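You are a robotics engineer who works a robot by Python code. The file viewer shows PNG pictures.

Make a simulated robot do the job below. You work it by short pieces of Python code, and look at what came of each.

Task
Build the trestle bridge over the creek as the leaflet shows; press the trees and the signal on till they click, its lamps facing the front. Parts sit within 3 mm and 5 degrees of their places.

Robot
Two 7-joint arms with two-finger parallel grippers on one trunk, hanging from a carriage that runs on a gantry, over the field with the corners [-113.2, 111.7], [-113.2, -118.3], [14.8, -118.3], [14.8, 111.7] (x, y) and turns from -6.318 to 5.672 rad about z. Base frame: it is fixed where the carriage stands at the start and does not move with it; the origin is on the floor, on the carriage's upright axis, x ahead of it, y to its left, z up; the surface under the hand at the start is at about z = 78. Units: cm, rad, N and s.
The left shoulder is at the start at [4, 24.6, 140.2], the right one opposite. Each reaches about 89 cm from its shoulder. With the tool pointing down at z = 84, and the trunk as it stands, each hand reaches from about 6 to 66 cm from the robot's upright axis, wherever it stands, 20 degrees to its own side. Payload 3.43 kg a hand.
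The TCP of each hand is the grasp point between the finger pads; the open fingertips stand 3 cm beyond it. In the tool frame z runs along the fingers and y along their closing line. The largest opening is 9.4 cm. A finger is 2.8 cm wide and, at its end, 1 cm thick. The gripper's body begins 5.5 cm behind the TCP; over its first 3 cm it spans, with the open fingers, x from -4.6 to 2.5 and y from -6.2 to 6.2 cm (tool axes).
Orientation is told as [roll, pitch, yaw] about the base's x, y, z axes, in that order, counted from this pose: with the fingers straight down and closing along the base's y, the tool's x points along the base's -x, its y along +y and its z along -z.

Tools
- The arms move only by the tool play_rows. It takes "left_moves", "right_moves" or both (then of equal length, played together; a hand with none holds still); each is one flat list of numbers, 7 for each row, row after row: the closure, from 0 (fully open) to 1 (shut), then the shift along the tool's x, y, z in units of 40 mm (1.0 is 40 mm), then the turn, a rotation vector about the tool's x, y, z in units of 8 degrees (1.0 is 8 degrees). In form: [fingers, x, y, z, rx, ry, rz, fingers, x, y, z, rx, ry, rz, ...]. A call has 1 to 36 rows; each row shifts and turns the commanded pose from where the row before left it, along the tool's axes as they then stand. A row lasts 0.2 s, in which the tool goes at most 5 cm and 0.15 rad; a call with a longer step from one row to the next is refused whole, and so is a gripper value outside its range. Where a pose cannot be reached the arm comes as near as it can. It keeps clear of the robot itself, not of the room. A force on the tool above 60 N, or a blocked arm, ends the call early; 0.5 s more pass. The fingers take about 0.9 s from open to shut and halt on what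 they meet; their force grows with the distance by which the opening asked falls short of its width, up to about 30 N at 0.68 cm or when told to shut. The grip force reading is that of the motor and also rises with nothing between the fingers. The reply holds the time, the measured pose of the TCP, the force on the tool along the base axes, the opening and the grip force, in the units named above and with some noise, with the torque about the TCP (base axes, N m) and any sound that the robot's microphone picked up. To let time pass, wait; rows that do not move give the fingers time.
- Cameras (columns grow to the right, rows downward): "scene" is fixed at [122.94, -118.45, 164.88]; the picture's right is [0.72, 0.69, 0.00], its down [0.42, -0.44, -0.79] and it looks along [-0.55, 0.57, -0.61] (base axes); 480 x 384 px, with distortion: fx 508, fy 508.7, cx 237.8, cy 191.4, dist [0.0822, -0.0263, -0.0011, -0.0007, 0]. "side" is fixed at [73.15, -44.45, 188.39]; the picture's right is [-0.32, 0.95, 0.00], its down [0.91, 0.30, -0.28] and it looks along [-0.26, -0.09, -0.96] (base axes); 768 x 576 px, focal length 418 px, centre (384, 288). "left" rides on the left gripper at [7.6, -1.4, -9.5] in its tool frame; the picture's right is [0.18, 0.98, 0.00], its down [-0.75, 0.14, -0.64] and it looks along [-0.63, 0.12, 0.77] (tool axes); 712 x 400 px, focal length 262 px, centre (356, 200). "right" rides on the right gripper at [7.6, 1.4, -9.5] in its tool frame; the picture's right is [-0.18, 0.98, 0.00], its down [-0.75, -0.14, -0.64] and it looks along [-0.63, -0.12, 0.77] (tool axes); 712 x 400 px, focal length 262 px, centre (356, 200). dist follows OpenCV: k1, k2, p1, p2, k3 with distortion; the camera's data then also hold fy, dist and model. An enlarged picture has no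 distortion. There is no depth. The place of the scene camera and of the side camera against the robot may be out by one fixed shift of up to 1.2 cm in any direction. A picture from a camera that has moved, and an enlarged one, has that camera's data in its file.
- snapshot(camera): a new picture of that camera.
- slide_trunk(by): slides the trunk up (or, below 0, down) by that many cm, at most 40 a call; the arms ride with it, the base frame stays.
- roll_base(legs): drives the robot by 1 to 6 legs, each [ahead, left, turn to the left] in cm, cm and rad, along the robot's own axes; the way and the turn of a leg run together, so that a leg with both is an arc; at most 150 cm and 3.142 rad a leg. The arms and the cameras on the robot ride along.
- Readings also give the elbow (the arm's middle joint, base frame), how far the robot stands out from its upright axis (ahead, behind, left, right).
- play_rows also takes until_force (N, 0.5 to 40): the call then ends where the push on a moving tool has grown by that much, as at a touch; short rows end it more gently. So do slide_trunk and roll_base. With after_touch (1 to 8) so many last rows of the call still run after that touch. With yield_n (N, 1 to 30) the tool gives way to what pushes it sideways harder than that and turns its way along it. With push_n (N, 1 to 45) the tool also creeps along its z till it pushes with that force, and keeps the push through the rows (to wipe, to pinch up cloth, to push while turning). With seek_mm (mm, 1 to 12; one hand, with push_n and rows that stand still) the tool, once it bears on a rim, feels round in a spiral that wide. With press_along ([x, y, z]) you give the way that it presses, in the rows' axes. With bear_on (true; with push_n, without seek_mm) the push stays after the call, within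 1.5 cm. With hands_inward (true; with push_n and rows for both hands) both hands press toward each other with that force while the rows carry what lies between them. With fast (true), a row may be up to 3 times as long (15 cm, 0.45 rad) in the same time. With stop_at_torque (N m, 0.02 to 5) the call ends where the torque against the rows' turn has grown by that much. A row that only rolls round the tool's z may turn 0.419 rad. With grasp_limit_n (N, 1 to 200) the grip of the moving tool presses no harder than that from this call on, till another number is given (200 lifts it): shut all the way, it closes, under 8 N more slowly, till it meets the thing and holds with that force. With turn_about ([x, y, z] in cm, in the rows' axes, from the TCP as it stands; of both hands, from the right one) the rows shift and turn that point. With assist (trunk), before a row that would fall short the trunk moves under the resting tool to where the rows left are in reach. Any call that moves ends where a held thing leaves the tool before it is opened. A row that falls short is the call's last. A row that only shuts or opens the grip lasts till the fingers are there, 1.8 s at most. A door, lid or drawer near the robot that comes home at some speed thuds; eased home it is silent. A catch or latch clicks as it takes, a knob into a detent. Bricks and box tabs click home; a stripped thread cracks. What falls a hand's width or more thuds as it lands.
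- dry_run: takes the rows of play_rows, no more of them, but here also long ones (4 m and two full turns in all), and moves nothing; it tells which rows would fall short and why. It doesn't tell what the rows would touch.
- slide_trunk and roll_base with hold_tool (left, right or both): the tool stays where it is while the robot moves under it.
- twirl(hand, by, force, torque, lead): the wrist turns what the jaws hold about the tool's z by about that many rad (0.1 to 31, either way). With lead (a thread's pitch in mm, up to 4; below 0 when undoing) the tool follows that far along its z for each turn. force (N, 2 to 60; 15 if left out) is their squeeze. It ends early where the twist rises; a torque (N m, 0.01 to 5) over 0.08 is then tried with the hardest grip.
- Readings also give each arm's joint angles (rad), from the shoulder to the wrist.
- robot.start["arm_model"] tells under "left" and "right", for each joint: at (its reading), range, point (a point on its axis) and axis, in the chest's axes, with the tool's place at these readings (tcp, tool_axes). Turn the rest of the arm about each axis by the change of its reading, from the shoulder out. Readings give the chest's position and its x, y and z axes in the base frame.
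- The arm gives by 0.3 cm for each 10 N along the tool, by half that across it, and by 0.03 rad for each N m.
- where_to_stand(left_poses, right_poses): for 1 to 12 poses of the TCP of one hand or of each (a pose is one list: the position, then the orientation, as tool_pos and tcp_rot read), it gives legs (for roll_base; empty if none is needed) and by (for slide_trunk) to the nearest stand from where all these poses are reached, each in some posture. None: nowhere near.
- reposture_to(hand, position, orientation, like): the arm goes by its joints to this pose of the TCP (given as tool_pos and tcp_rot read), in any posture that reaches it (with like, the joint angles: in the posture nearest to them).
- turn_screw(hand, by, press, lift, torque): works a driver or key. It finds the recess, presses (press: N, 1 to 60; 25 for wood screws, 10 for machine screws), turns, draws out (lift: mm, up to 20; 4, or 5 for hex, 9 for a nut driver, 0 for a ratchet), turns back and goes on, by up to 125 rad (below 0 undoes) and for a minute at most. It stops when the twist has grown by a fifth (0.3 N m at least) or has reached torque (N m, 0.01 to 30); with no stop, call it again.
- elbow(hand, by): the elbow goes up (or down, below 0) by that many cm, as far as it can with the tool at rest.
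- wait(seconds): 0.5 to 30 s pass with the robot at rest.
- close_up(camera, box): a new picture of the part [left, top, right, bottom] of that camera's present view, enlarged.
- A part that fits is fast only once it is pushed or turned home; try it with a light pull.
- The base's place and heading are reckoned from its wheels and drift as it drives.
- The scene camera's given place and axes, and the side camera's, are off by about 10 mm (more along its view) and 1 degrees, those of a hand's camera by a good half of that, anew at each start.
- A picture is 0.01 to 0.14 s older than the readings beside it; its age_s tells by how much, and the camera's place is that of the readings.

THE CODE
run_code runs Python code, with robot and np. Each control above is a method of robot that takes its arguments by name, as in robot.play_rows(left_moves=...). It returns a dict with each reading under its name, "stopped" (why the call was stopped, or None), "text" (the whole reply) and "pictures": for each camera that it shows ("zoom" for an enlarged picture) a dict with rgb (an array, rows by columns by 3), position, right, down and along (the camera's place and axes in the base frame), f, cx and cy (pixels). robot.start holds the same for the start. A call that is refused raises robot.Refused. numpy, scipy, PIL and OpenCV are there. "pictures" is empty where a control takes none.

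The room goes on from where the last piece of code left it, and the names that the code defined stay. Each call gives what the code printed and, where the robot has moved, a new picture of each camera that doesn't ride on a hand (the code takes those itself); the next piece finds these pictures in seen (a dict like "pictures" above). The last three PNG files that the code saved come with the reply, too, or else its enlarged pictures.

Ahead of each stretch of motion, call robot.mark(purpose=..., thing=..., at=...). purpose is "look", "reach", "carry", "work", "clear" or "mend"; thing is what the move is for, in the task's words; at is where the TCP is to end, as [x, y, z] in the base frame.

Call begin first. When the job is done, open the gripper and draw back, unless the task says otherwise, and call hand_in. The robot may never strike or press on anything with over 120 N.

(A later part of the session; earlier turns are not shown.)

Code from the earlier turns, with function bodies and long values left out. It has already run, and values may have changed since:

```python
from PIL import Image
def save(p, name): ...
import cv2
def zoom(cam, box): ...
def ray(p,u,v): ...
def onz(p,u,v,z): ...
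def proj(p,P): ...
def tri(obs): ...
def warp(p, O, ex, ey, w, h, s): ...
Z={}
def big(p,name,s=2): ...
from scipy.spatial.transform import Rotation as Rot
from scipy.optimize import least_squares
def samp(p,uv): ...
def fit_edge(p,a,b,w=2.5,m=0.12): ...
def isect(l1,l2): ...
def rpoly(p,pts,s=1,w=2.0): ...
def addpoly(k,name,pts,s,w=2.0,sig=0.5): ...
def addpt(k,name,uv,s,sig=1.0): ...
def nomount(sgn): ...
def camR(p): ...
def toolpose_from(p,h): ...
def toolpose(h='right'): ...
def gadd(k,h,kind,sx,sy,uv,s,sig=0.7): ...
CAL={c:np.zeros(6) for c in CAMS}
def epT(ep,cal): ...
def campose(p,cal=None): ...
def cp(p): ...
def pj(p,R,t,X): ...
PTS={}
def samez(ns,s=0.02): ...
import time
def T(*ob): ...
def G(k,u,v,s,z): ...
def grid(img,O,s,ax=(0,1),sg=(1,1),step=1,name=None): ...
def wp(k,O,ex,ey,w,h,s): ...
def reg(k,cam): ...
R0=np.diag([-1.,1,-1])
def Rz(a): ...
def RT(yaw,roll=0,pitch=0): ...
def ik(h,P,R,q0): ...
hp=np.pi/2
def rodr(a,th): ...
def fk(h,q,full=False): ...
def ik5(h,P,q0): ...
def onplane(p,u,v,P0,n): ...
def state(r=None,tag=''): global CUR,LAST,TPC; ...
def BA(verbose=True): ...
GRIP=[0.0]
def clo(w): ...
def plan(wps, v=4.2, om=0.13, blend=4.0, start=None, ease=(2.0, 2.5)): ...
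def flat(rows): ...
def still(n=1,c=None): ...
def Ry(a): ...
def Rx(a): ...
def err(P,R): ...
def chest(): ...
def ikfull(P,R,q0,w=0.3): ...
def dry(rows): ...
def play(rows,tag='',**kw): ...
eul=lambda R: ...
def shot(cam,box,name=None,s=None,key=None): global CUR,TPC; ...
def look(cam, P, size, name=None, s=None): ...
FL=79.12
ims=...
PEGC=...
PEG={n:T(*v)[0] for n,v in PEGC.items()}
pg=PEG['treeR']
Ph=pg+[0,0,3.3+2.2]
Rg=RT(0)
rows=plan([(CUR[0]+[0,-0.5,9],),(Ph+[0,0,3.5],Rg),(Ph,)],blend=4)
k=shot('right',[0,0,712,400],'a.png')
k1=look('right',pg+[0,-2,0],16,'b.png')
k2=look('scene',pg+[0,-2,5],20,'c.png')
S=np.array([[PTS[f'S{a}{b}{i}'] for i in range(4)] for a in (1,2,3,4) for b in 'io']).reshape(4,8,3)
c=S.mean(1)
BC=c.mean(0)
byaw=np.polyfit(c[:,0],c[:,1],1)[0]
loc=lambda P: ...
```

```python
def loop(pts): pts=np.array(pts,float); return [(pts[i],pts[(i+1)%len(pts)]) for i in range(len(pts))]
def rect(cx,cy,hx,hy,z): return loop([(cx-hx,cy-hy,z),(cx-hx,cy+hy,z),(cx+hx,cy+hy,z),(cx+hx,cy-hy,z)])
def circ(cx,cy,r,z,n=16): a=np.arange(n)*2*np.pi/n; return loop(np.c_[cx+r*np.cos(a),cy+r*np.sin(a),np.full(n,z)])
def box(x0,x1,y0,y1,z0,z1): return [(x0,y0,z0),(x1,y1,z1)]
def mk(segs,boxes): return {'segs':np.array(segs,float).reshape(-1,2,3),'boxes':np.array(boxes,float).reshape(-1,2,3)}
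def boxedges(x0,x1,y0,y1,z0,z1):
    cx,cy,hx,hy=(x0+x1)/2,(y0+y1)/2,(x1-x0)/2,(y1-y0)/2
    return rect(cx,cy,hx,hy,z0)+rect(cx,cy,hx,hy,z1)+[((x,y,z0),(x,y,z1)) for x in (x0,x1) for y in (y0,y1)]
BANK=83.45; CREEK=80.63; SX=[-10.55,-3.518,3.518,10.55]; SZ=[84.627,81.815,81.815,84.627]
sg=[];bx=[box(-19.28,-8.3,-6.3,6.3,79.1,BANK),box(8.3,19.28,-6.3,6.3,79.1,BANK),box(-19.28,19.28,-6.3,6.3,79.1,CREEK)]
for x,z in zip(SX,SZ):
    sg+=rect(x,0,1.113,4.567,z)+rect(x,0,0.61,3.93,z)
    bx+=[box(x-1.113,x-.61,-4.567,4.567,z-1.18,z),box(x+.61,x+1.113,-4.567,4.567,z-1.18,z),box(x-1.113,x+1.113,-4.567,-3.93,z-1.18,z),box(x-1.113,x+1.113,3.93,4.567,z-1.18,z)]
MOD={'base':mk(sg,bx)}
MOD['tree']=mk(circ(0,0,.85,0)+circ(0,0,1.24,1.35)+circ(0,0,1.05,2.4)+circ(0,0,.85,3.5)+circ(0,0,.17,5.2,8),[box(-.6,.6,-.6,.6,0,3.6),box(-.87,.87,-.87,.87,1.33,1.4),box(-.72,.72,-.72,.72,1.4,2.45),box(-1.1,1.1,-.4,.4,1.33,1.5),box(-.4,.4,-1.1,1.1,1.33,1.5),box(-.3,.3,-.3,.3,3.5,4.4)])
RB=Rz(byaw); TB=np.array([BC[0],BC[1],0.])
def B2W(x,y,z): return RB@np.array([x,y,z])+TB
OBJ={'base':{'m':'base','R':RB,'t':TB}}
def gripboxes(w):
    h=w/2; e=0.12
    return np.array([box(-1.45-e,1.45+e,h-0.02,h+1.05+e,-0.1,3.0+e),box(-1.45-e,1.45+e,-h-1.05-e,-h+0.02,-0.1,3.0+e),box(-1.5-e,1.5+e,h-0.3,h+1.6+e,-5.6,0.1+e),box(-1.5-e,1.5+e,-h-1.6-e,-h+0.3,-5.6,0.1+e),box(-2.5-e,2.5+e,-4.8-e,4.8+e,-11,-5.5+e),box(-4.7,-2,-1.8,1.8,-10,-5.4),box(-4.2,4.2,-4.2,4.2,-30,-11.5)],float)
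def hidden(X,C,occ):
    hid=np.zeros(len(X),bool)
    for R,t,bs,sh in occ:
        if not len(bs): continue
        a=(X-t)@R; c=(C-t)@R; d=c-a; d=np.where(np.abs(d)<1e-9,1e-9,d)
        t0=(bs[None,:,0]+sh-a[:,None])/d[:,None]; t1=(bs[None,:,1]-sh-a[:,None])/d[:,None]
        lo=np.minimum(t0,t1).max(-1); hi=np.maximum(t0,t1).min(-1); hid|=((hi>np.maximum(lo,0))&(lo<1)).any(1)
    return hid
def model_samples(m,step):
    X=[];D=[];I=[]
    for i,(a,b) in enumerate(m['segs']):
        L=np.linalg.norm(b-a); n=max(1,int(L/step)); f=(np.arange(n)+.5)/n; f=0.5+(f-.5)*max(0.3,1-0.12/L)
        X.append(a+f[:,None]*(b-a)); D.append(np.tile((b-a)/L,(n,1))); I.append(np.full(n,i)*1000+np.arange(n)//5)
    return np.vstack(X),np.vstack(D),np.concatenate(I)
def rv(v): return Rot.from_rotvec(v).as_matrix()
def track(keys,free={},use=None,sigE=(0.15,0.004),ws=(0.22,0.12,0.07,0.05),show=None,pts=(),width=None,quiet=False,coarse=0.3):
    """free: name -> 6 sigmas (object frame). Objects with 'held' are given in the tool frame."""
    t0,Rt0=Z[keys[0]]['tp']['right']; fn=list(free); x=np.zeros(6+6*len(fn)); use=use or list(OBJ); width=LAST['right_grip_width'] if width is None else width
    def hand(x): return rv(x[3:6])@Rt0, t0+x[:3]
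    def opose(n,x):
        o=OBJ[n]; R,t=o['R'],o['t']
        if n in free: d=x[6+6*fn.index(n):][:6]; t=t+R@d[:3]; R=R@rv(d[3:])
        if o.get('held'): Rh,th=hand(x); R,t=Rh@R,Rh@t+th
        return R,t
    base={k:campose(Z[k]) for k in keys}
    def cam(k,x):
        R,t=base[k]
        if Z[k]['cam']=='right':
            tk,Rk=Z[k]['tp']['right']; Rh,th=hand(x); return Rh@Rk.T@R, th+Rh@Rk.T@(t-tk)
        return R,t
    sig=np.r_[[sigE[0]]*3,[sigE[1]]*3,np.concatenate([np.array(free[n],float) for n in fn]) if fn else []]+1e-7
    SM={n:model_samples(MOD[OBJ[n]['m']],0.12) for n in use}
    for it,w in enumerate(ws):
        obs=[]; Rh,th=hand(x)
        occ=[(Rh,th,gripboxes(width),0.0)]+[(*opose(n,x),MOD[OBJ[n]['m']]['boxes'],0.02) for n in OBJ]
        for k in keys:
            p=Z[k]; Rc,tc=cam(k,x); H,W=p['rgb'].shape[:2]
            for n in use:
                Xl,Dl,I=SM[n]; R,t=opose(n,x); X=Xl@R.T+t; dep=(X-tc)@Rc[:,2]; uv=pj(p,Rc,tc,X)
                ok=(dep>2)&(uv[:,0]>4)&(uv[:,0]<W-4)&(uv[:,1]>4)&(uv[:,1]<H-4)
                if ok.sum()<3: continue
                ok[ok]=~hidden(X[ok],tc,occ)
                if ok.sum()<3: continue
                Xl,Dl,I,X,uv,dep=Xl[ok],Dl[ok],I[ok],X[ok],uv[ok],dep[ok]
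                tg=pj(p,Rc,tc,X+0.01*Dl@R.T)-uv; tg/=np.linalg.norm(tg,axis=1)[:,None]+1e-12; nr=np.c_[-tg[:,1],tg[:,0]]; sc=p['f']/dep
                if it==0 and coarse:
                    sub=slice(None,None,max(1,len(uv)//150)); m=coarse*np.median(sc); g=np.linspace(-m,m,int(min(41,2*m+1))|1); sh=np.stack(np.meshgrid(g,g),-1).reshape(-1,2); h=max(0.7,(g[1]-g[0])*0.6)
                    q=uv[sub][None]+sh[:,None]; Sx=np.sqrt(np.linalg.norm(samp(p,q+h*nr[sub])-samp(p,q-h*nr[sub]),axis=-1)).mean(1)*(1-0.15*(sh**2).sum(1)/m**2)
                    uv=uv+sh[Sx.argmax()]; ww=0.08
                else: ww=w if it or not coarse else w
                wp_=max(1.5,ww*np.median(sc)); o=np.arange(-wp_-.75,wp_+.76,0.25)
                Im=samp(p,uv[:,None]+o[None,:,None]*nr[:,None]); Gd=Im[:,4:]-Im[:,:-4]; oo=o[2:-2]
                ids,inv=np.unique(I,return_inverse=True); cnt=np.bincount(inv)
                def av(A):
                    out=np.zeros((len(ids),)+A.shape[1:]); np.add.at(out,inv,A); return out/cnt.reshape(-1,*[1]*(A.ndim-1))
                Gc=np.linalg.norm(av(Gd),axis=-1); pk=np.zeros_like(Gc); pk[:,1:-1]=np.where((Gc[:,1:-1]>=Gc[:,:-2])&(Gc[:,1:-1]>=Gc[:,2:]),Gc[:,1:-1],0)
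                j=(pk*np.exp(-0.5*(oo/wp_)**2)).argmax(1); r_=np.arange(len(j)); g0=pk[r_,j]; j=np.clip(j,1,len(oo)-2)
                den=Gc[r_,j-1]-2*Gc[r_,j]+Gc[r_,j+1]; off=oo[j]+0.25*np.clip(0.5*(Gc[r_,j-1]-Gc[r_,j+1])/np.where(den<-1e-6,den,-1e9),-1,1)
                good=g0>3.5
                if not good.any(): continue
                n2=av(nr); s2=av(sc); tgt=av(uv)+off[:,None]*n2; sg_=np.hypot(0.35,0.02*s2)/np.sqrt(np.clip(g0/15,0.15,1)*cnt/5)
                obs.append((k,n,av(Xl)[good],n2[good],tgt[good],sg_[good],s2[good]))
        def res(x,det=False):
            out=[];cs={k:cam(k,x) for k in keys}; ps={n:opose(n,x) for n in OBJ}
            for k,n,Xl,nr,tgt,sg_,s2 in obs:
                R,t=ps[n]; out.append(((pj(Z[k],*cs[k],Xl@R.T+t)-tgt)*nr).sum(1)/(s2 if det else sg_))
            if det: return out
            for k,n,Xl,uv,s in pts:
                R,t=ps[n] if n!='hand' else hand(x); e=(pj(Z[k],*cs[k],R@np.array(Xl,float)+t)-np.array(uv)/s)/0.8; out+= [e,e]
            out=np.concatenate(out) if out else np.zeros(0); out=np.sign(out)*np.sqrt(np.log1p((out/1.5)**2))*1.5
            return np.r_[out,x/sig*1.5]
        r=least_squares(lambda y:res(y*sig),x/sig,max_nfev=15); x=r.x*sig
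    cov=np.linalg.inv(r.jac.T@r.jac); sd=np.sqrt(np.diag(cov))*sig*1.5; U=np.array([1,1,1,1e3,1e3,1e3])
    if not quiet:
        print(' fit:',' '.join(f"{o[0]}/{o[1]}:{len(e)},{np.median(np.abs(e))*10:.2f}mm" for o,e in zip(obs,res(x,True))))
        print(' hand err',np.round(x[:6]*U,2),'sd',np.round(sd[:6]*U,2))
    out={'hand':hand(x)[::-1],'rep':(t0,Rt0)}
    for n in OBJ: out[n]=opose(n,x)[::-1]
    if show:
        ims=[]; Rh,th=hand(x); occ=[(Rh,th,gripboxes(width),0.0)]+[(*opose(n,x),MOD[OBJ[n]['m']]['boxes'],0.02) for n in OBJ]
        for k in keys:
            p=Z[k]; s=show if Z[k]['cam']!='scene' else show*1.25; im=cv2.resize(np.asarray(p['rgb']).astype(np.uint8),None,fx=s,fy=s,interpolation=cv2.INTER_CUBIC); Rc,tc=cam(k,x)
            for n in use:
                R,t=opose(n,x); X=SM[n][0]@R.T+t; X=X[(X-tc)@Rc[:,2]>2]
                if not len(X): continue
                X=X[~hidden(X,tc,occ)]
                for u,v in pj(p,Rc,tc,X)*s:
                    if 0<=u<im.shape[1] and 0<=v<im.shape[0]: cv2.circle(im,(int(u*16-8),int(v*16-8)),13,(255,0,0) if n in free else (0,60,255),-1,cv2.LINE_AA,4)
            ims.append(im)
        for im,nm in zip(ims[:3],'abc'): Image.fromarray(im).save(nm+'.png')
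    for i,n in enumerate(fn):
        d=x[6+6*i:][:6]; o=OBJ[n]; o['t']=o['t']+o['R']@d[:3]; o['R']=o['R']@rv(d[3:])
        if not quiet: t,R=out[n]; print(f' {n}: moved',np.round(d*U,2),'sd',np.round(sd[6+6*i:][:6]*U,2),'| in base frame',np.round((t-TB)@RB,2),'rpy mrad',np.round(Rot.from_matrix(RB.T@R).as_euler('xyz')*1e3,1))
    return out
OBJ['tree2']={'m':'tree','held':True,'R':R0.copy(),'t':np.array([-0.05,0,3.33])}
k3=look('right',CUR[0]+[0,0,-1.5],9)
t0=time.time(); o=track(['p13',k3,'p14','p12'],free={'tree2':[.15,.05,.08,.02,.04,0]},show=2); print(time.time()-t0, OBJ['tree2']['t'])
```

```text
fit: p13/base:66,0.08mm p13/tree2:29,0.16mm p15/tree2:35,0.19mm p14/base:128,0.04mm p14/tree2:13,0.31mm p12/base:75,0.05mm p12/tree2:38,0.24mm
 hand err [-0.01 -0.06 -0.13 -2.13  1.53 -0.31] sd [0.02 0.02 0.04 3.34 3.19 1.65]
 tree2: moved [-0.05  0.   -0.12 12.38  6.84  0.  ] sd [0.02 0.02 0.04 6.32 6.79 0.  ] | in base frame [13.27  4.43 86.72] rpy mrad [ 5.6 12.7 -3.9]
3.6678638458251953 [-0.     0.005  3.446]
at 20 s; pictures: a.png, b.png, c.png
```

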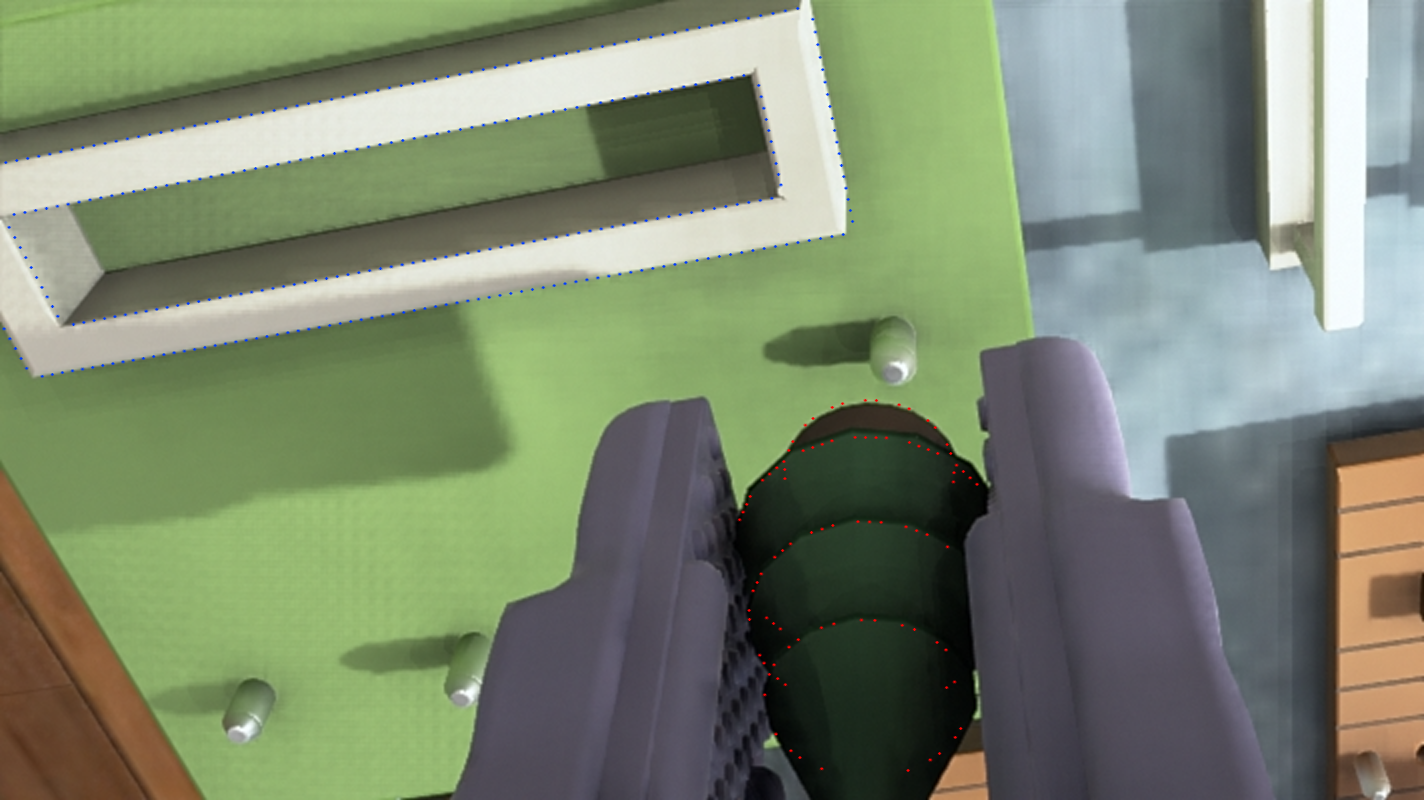

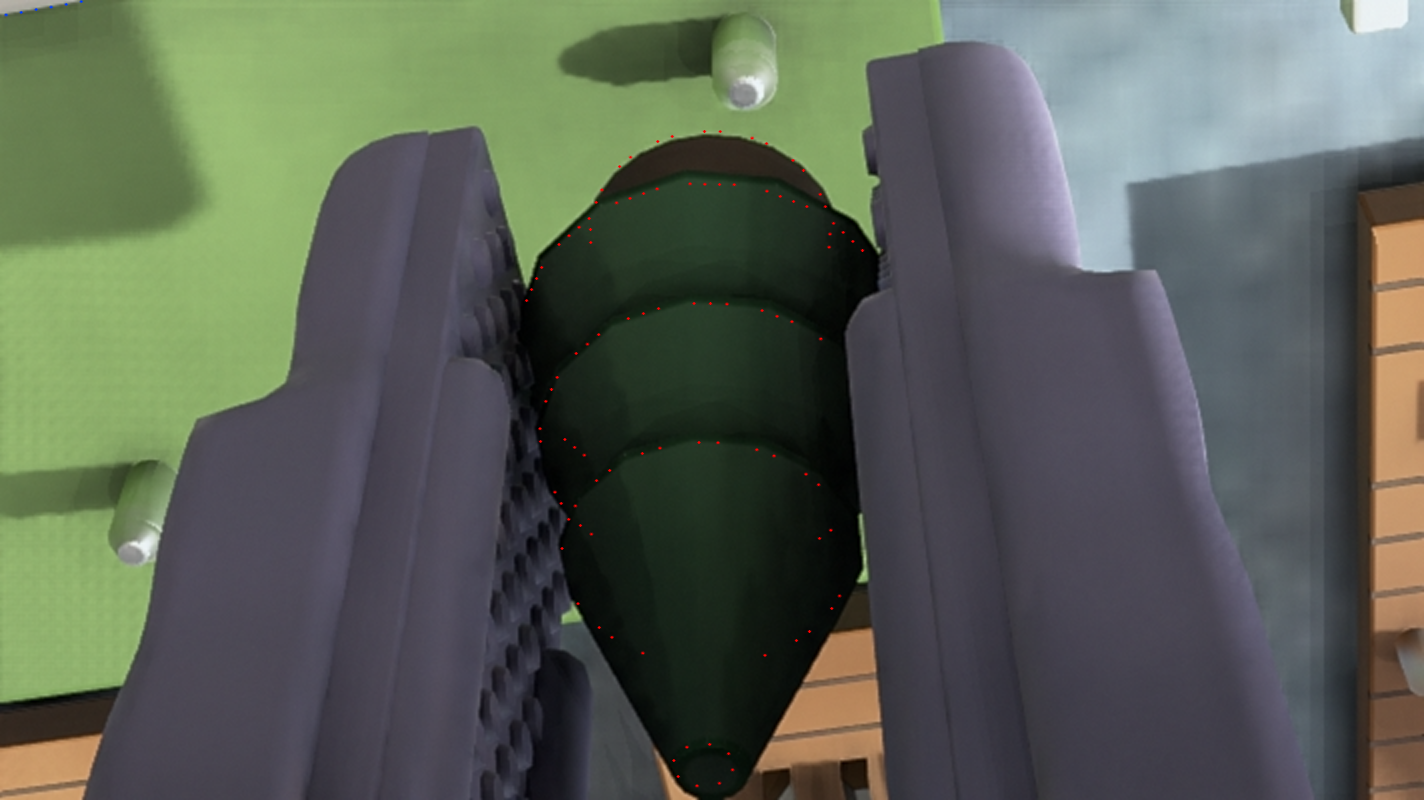

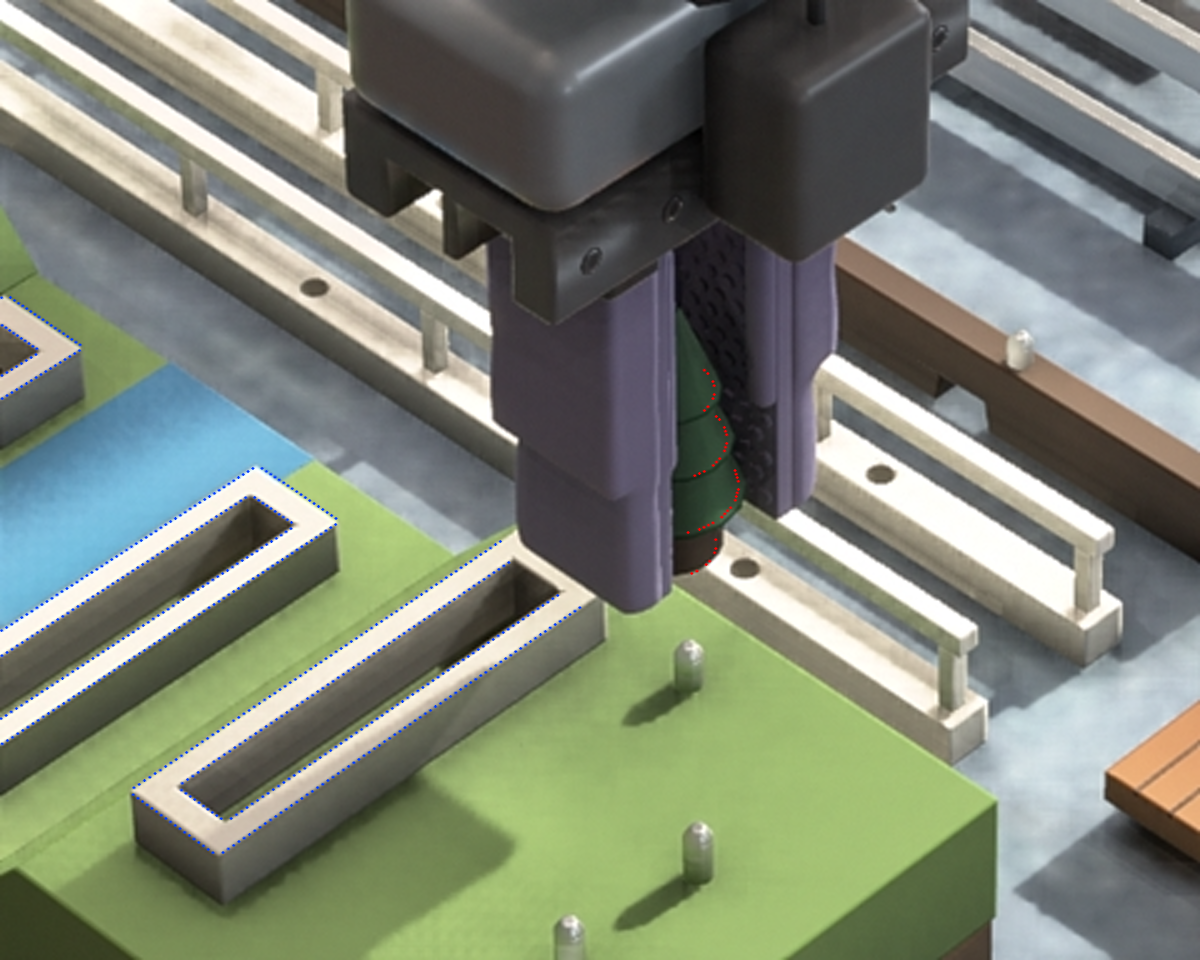

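```python
def handfor(o,n,tt,Rt=None,frac=1.0):
    th,Rh=o['hand']; t,R=o[n]
    D=np.eye(3) if Rt is None else rv(frac*Rot.from_matrix(Rt@R.T).as_rotvec())
    return np.array(tt)+D@(th-t), D@Rh
P,R=handfor(o,'tree2',B2W(13.46,4.72,84.6),RB,0.5)
rows=plan([(P,R)],start=o['hand'],v=1.2); print(len(rows)); rep0=CUR[0]; want=P-o['hand'][0]
play(rows); print('asked',want,'reported',CUR[0]-rep0)
ks=[look('right',B2W(12,1.5,84),19),look('scene',B2W(13,3,88),20),shot('right',[0,0,712,400])]
o=track(ks,free={'tree2':[.03,.03,.03,.005,.02,0]},show=2)
```

```text
5
 pos [ 61.14 -56.9   88.21] rpy [-0.011 -0.001 -0.002] F [-0.2, 0.2, 0.1] w 2.33 g 30.0 t 21.4 stop None | right joints allow a turn about the tool's z of: [0.524, -5.411]
asked [ 0.163  0.3   -2.123] reported [ 0.17   0.286 -2.089]
 fit: p16/base:67,0.04mm p16/tree2:36,0.21mm p17/base:124,0.07mm p17/tree2:16,0.41mm p18/base:73,0.02mm p18/tree2:38,0.22mm
 hand err [ 0.08  0.06 -0.16 -2.95  0.45  0.34] sd [0.01 0.02 0.03 2.97 3.27 1.59]
 tree2: moved [ 0.    0.   -0.01 -0.06  3.85  0.  ] sd [0.02 0.01 0.02 4.11 7.01 0.  ] | in base frame [13.56  4.81 84.6 ] rpy mrad [-1.8 10.1 -3.4]
at 21 s; pictures: scene, side, a.png, b.png, c.png
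```

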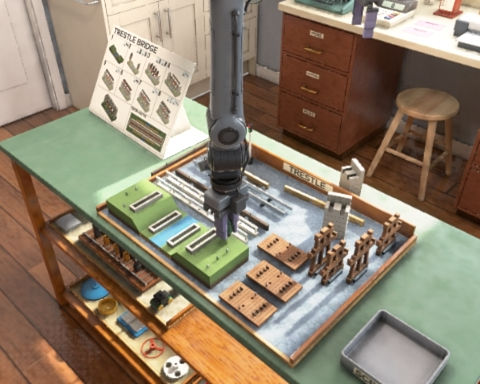

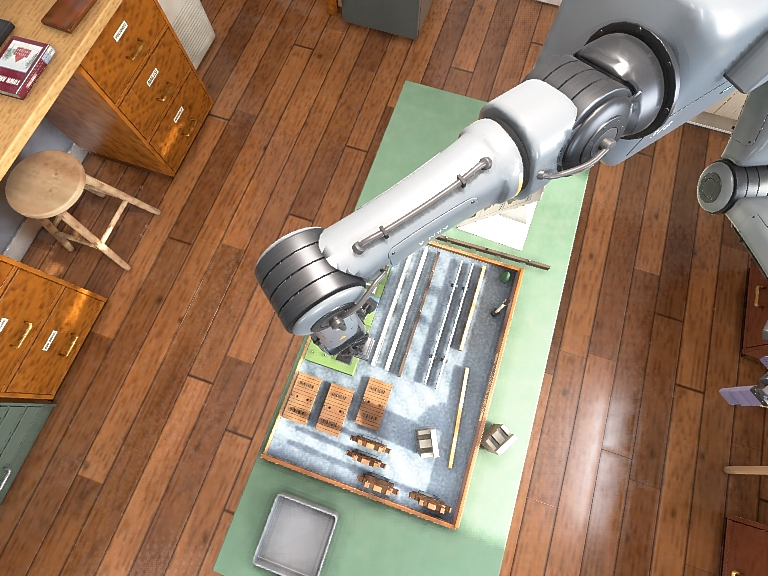

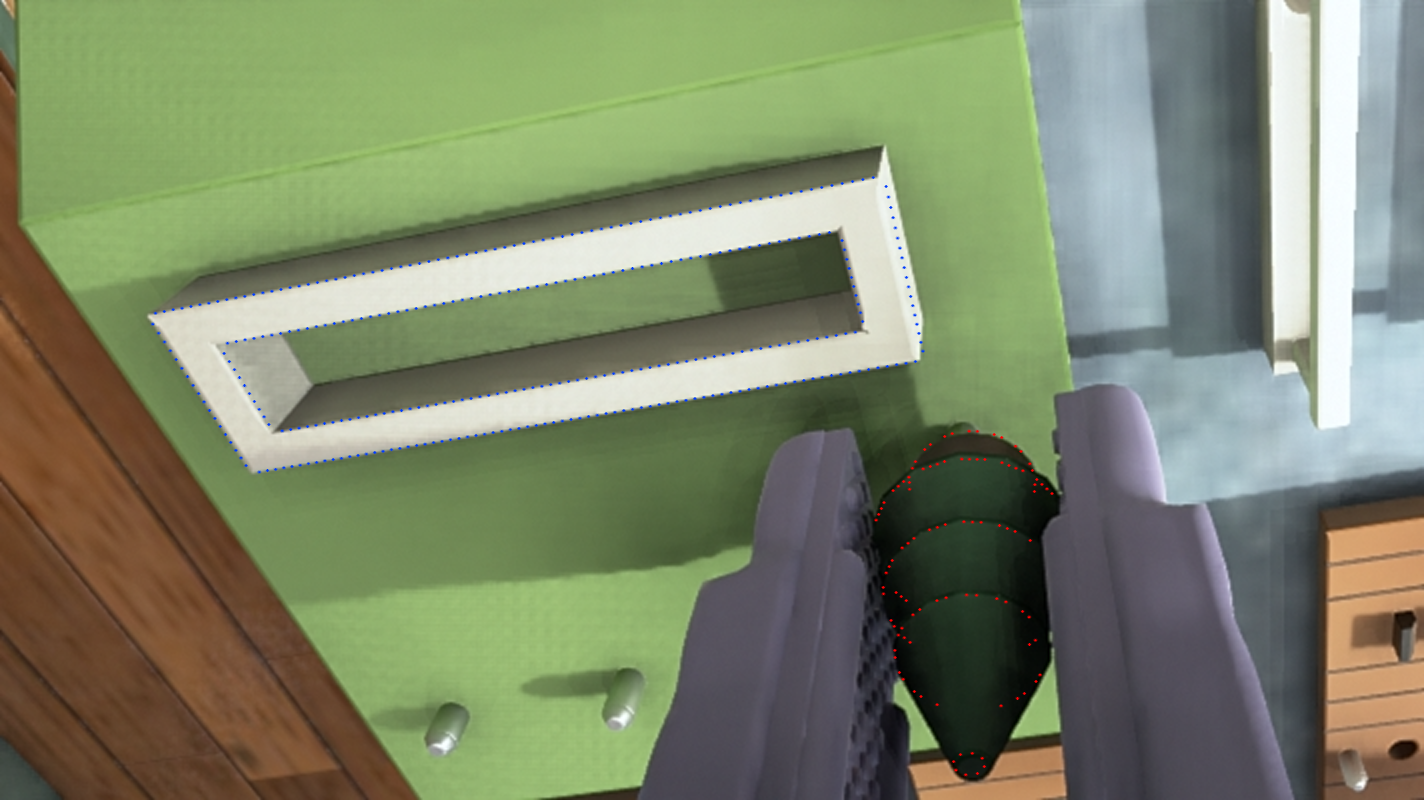

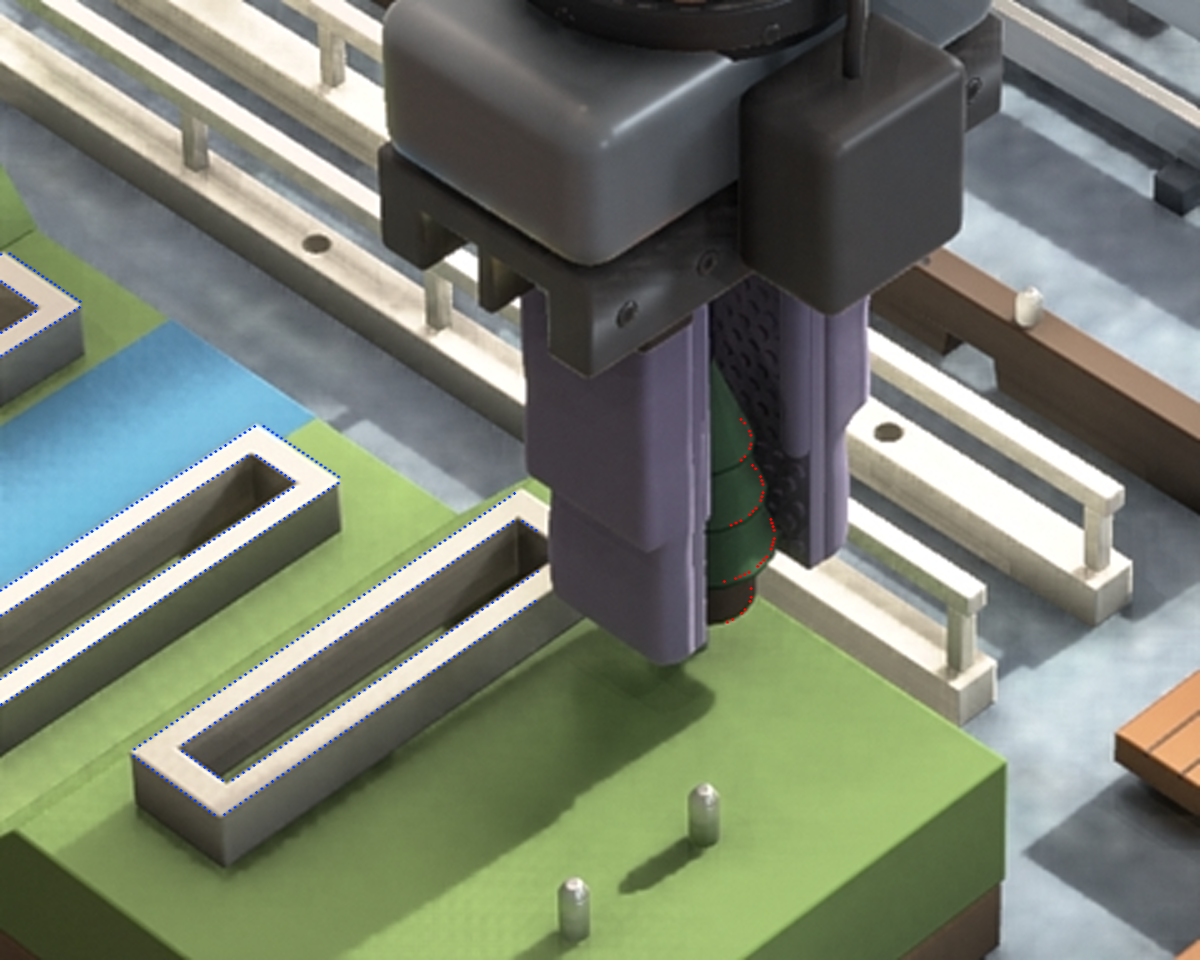

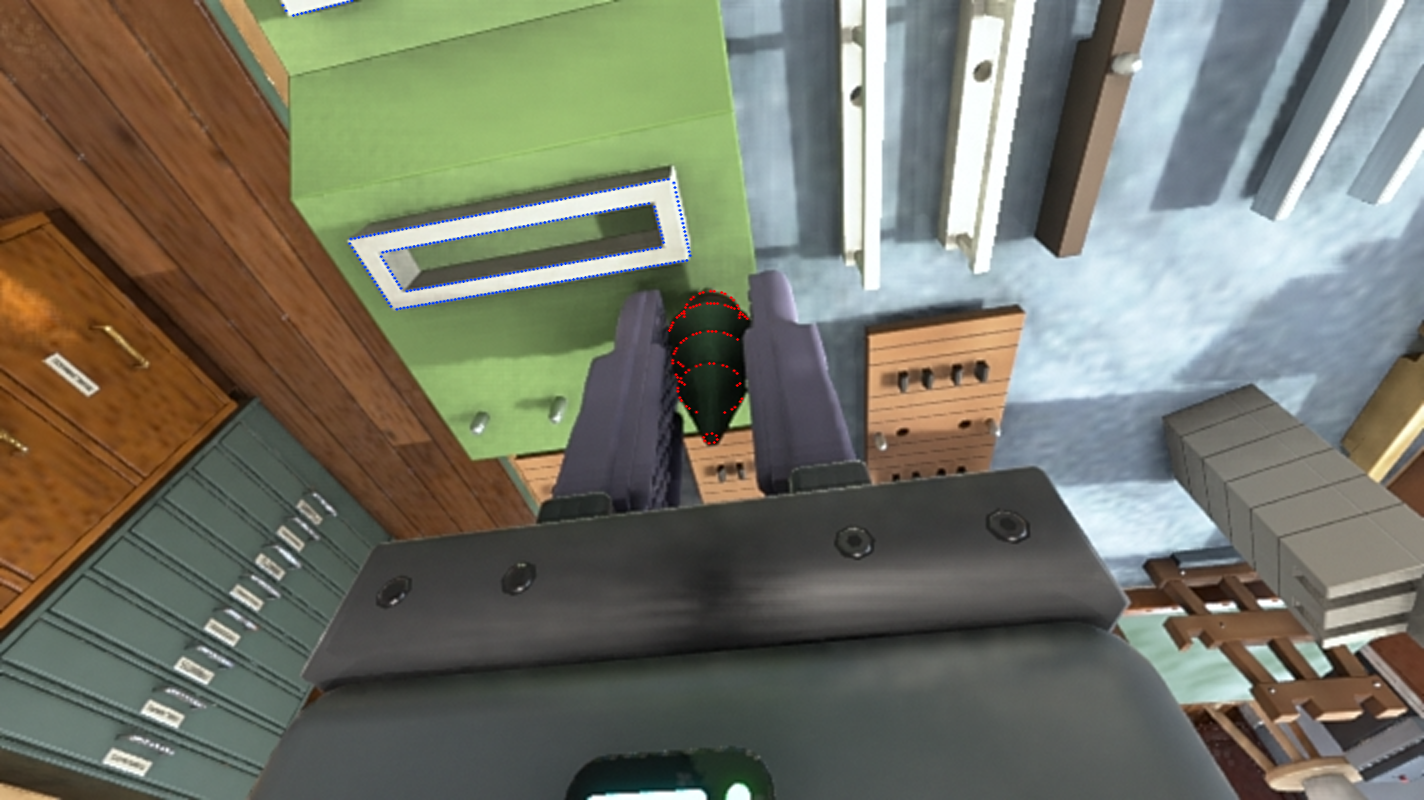

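```python
def line(d,n,Rh=None,c=None,rot=None):
    Rh=CUR[1] if Rh is None else Rh; r=np.zeros(3) if rot is None else np.degrees(Rh.T@np.array(rot))/8/n
    return [[GRIP[0] if c is None else c,*(Rh.T@np.array(d,float)/4/n),*r] for _ in range(n)]
robot.mark(purpose='work',thing='tree',at=B2W(13.46,4.72,86.9).round(1).tolist())
rows=line([-0.09,-0.08,-0.2],1)+line([0,0,-1.5],6)
r=play(rows,until_force=16)
ks=[look('right',B2W(12,1.5,84),19),look('scene',B2W(13,3,88),20)]
o=track(ks,free={'tree2':[.05,.03,.1,.01,.03,0]},show=2)
```

```text
pos [ 60.97 -56.87  86.94] rpy [-0.008 -0.    -0.003] F [-3.2, 3.2, 13.2] w 2.33 g 30.1 t 23.0 stop None | right joints allow a turn about the tool's z of: [0.524, -5.411] / heard: snap
 fit: p19/base:70,0.04mm p19/tree2:30,0.21mm p20/base:123,0.07mm p20/tree2:14,0.31mm
 hand err [ 0.08 -0.09 -0.06 -2.63  0.78  0.09] sd [0.02 0.02 0.04 3.32 3.82 2.01]
 tree2: moved [ 0.01 -0.   -0.08  1.01 12.11 -0.  ] sd [ 0.03  0.02  0.04  7.24 11.67  0.  ] | in base frame [13.4   4.71 83.34] rpy mrad [ 2.7 23.4 -3.8]
at 23 s; pictures: scene, side, a.png, b.png
```

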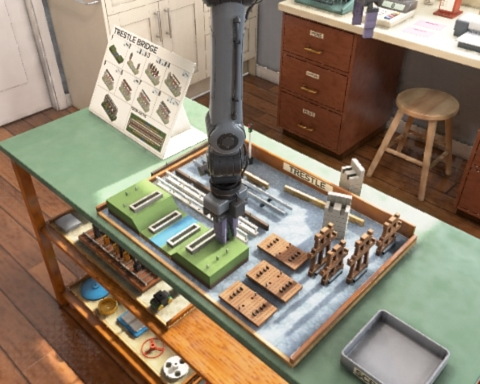

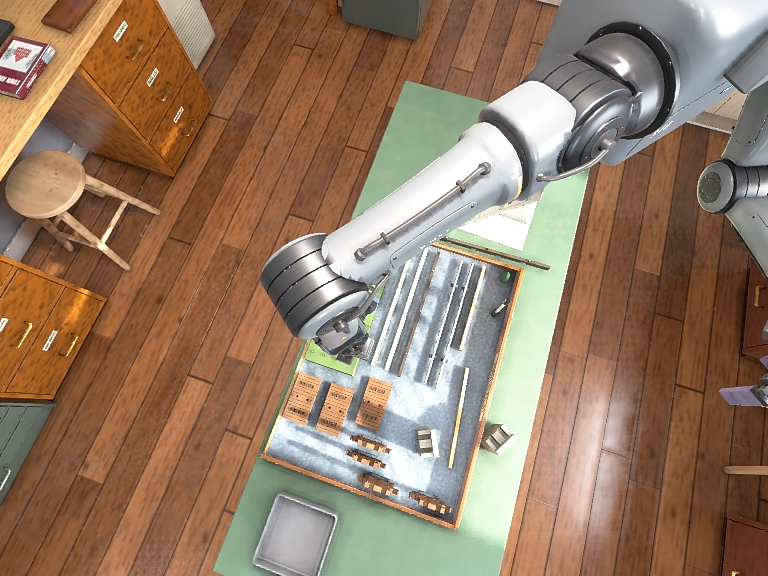

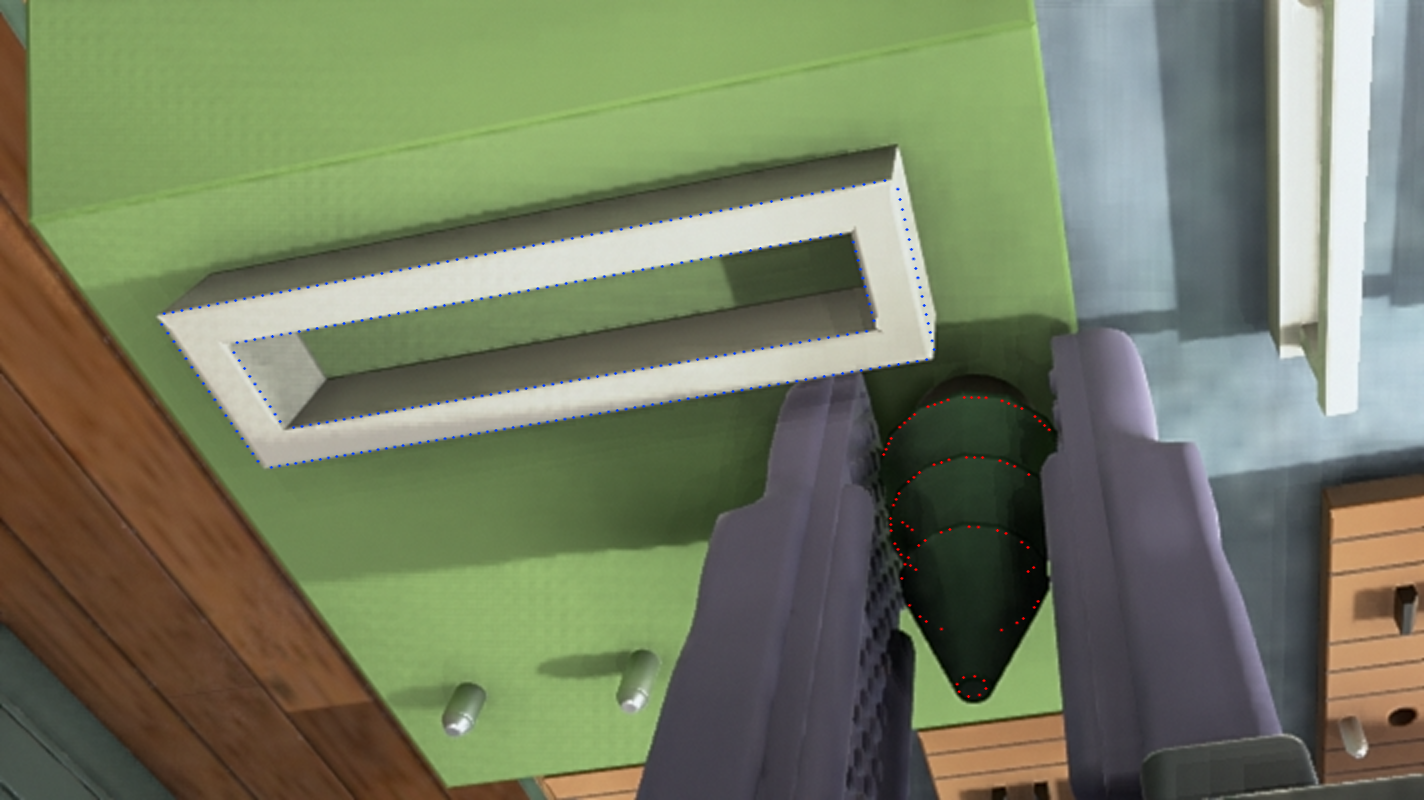

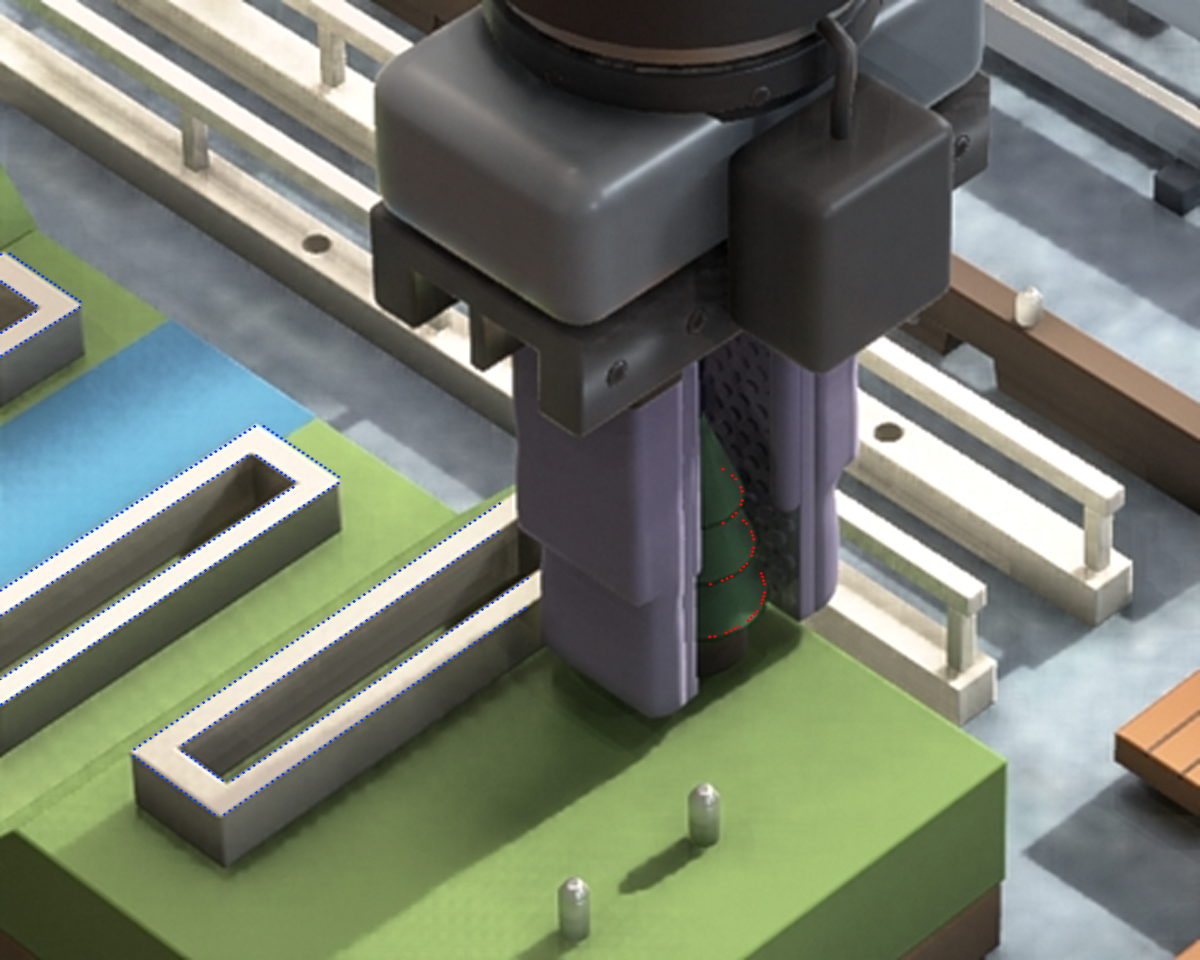

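```python
r=play(line([0.04,-0.04,0.52],2)+still(2),'pull')
```

```text
pull pos [ 60.97 -56.87  86.95] rpy [-0.007  0.    -0.002] F [-1.2, 1.2, -0.2] w 2.33 g 30.6 t 23.9 stop None | right joints allow a turn about the tool's z of: [0.524, -5.411]
at 24 s; pictures: scene, side
```

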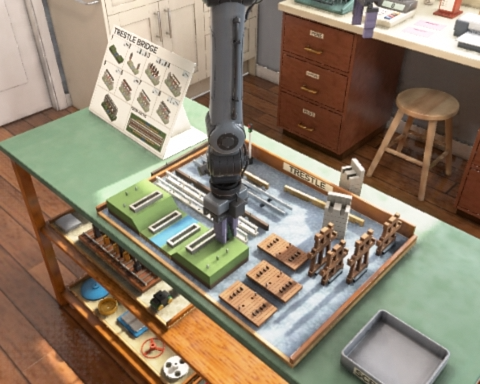

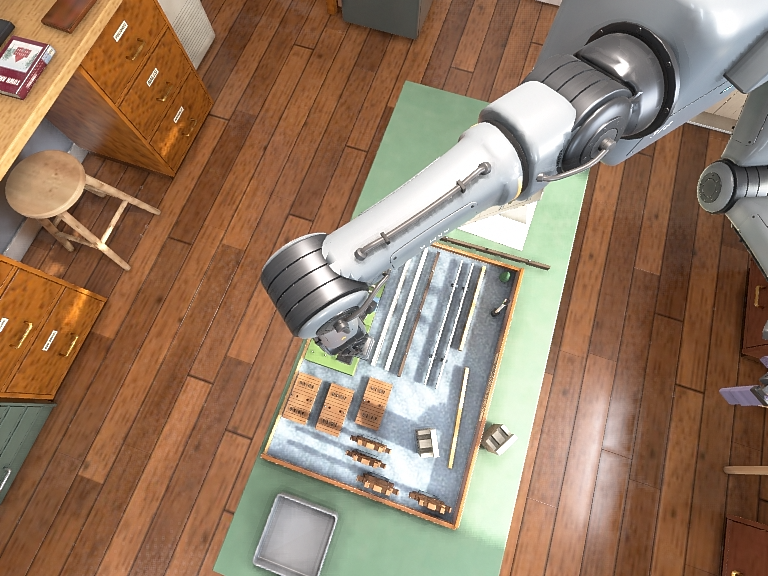

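```python
z0=CUR[0][2]; r=play(line([0,0,0.13],1)+still(2),'pull'); print(r['text'].split('right_contact_force')[1][:80])
if r['right_contact_force'][2]<-1.3 and CUR[0][2]-z0<0.08:
    th,Rh=o['hand']; OBJ['tree2']={'m':'tree','R':RB,'t':B2W(13.46,4.72,BANK-0.05)}
    robot.mark(purpose='clear',thing='tree',at=(CUR[0]+[0,0,7]).round(1).tolist())
    play(still(1,clo(3.6))+still(1,clo(3.6)),'open')
    t1=PTS['T1']; Rg=RT(hp); Pg=np.array([t1[0],t1[1],FL+3.55]); Ph=Pg+[0,0,6.5]
    robot.mark(purpose='reach',thing='tree',at=Pg.round(1).tolist())
    rows=plan([(CUR[0]+[0,0,9],RT(0)),(Ph+[0,-1,5],Rg,clo(3.4)),(Ph,)],blend=4); print(len(rows))
    play(rows); err(Ph,Rg); print(LAST['right_joint angles'])
    k=look('right',t1+[0,0,-2],16,'a.png'); k2=look('scene',t1+[0,0,1],20,'b.png'); print(k,k2,proj(cp(Z[k]),t1)*2,proj(cp(Z[k2]),t1)*3)
```

```text
pull pos [ 60.97 -56.86  86.94] rpy [-0.008 -0.    -0.002] F [-0.9, 0.7, -2.9] w 2.32 g 29.9 t 24.6 stop None | right joints allow a turn about the tool's z of: [0.524, -5.411]
: [-0.9, 0.7, -2.9]
right_mean force: [-1.06, 0.79, -3.15]
right_moment: [0.05, 
open pos [ 61.21 -56.98  87.11] rpy [-0.009 -0.002 -0.001] F [-0.3, 0.1, -0.1] w 3.53 g 0.0 t 25.6 stop None | right joints allow a turn about the tool's z of: [0.524, -5.411] / heard: pop
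18
 pos [ 29.42 -25.62  89.04] rpy [-0.002 -0.001  1.574] F [-0.7, 0.2, -0.5] w 3.44 g 0.0 t 29.8 stop None | right joints allow a turn about the tool's z of: [4.189, -5.585]
  err pos [-0.081  0.19  -0.129] rot mrad [ 1.1 -1.8  3.3]
[0.316, 0.733, -1.667, 2.053, -0.761, -1.206, 1.691]
p21 p22 [711.341 486.797] [721.557 626.181]
at 30 s; pictures: scene, side, a.png, b.png
```

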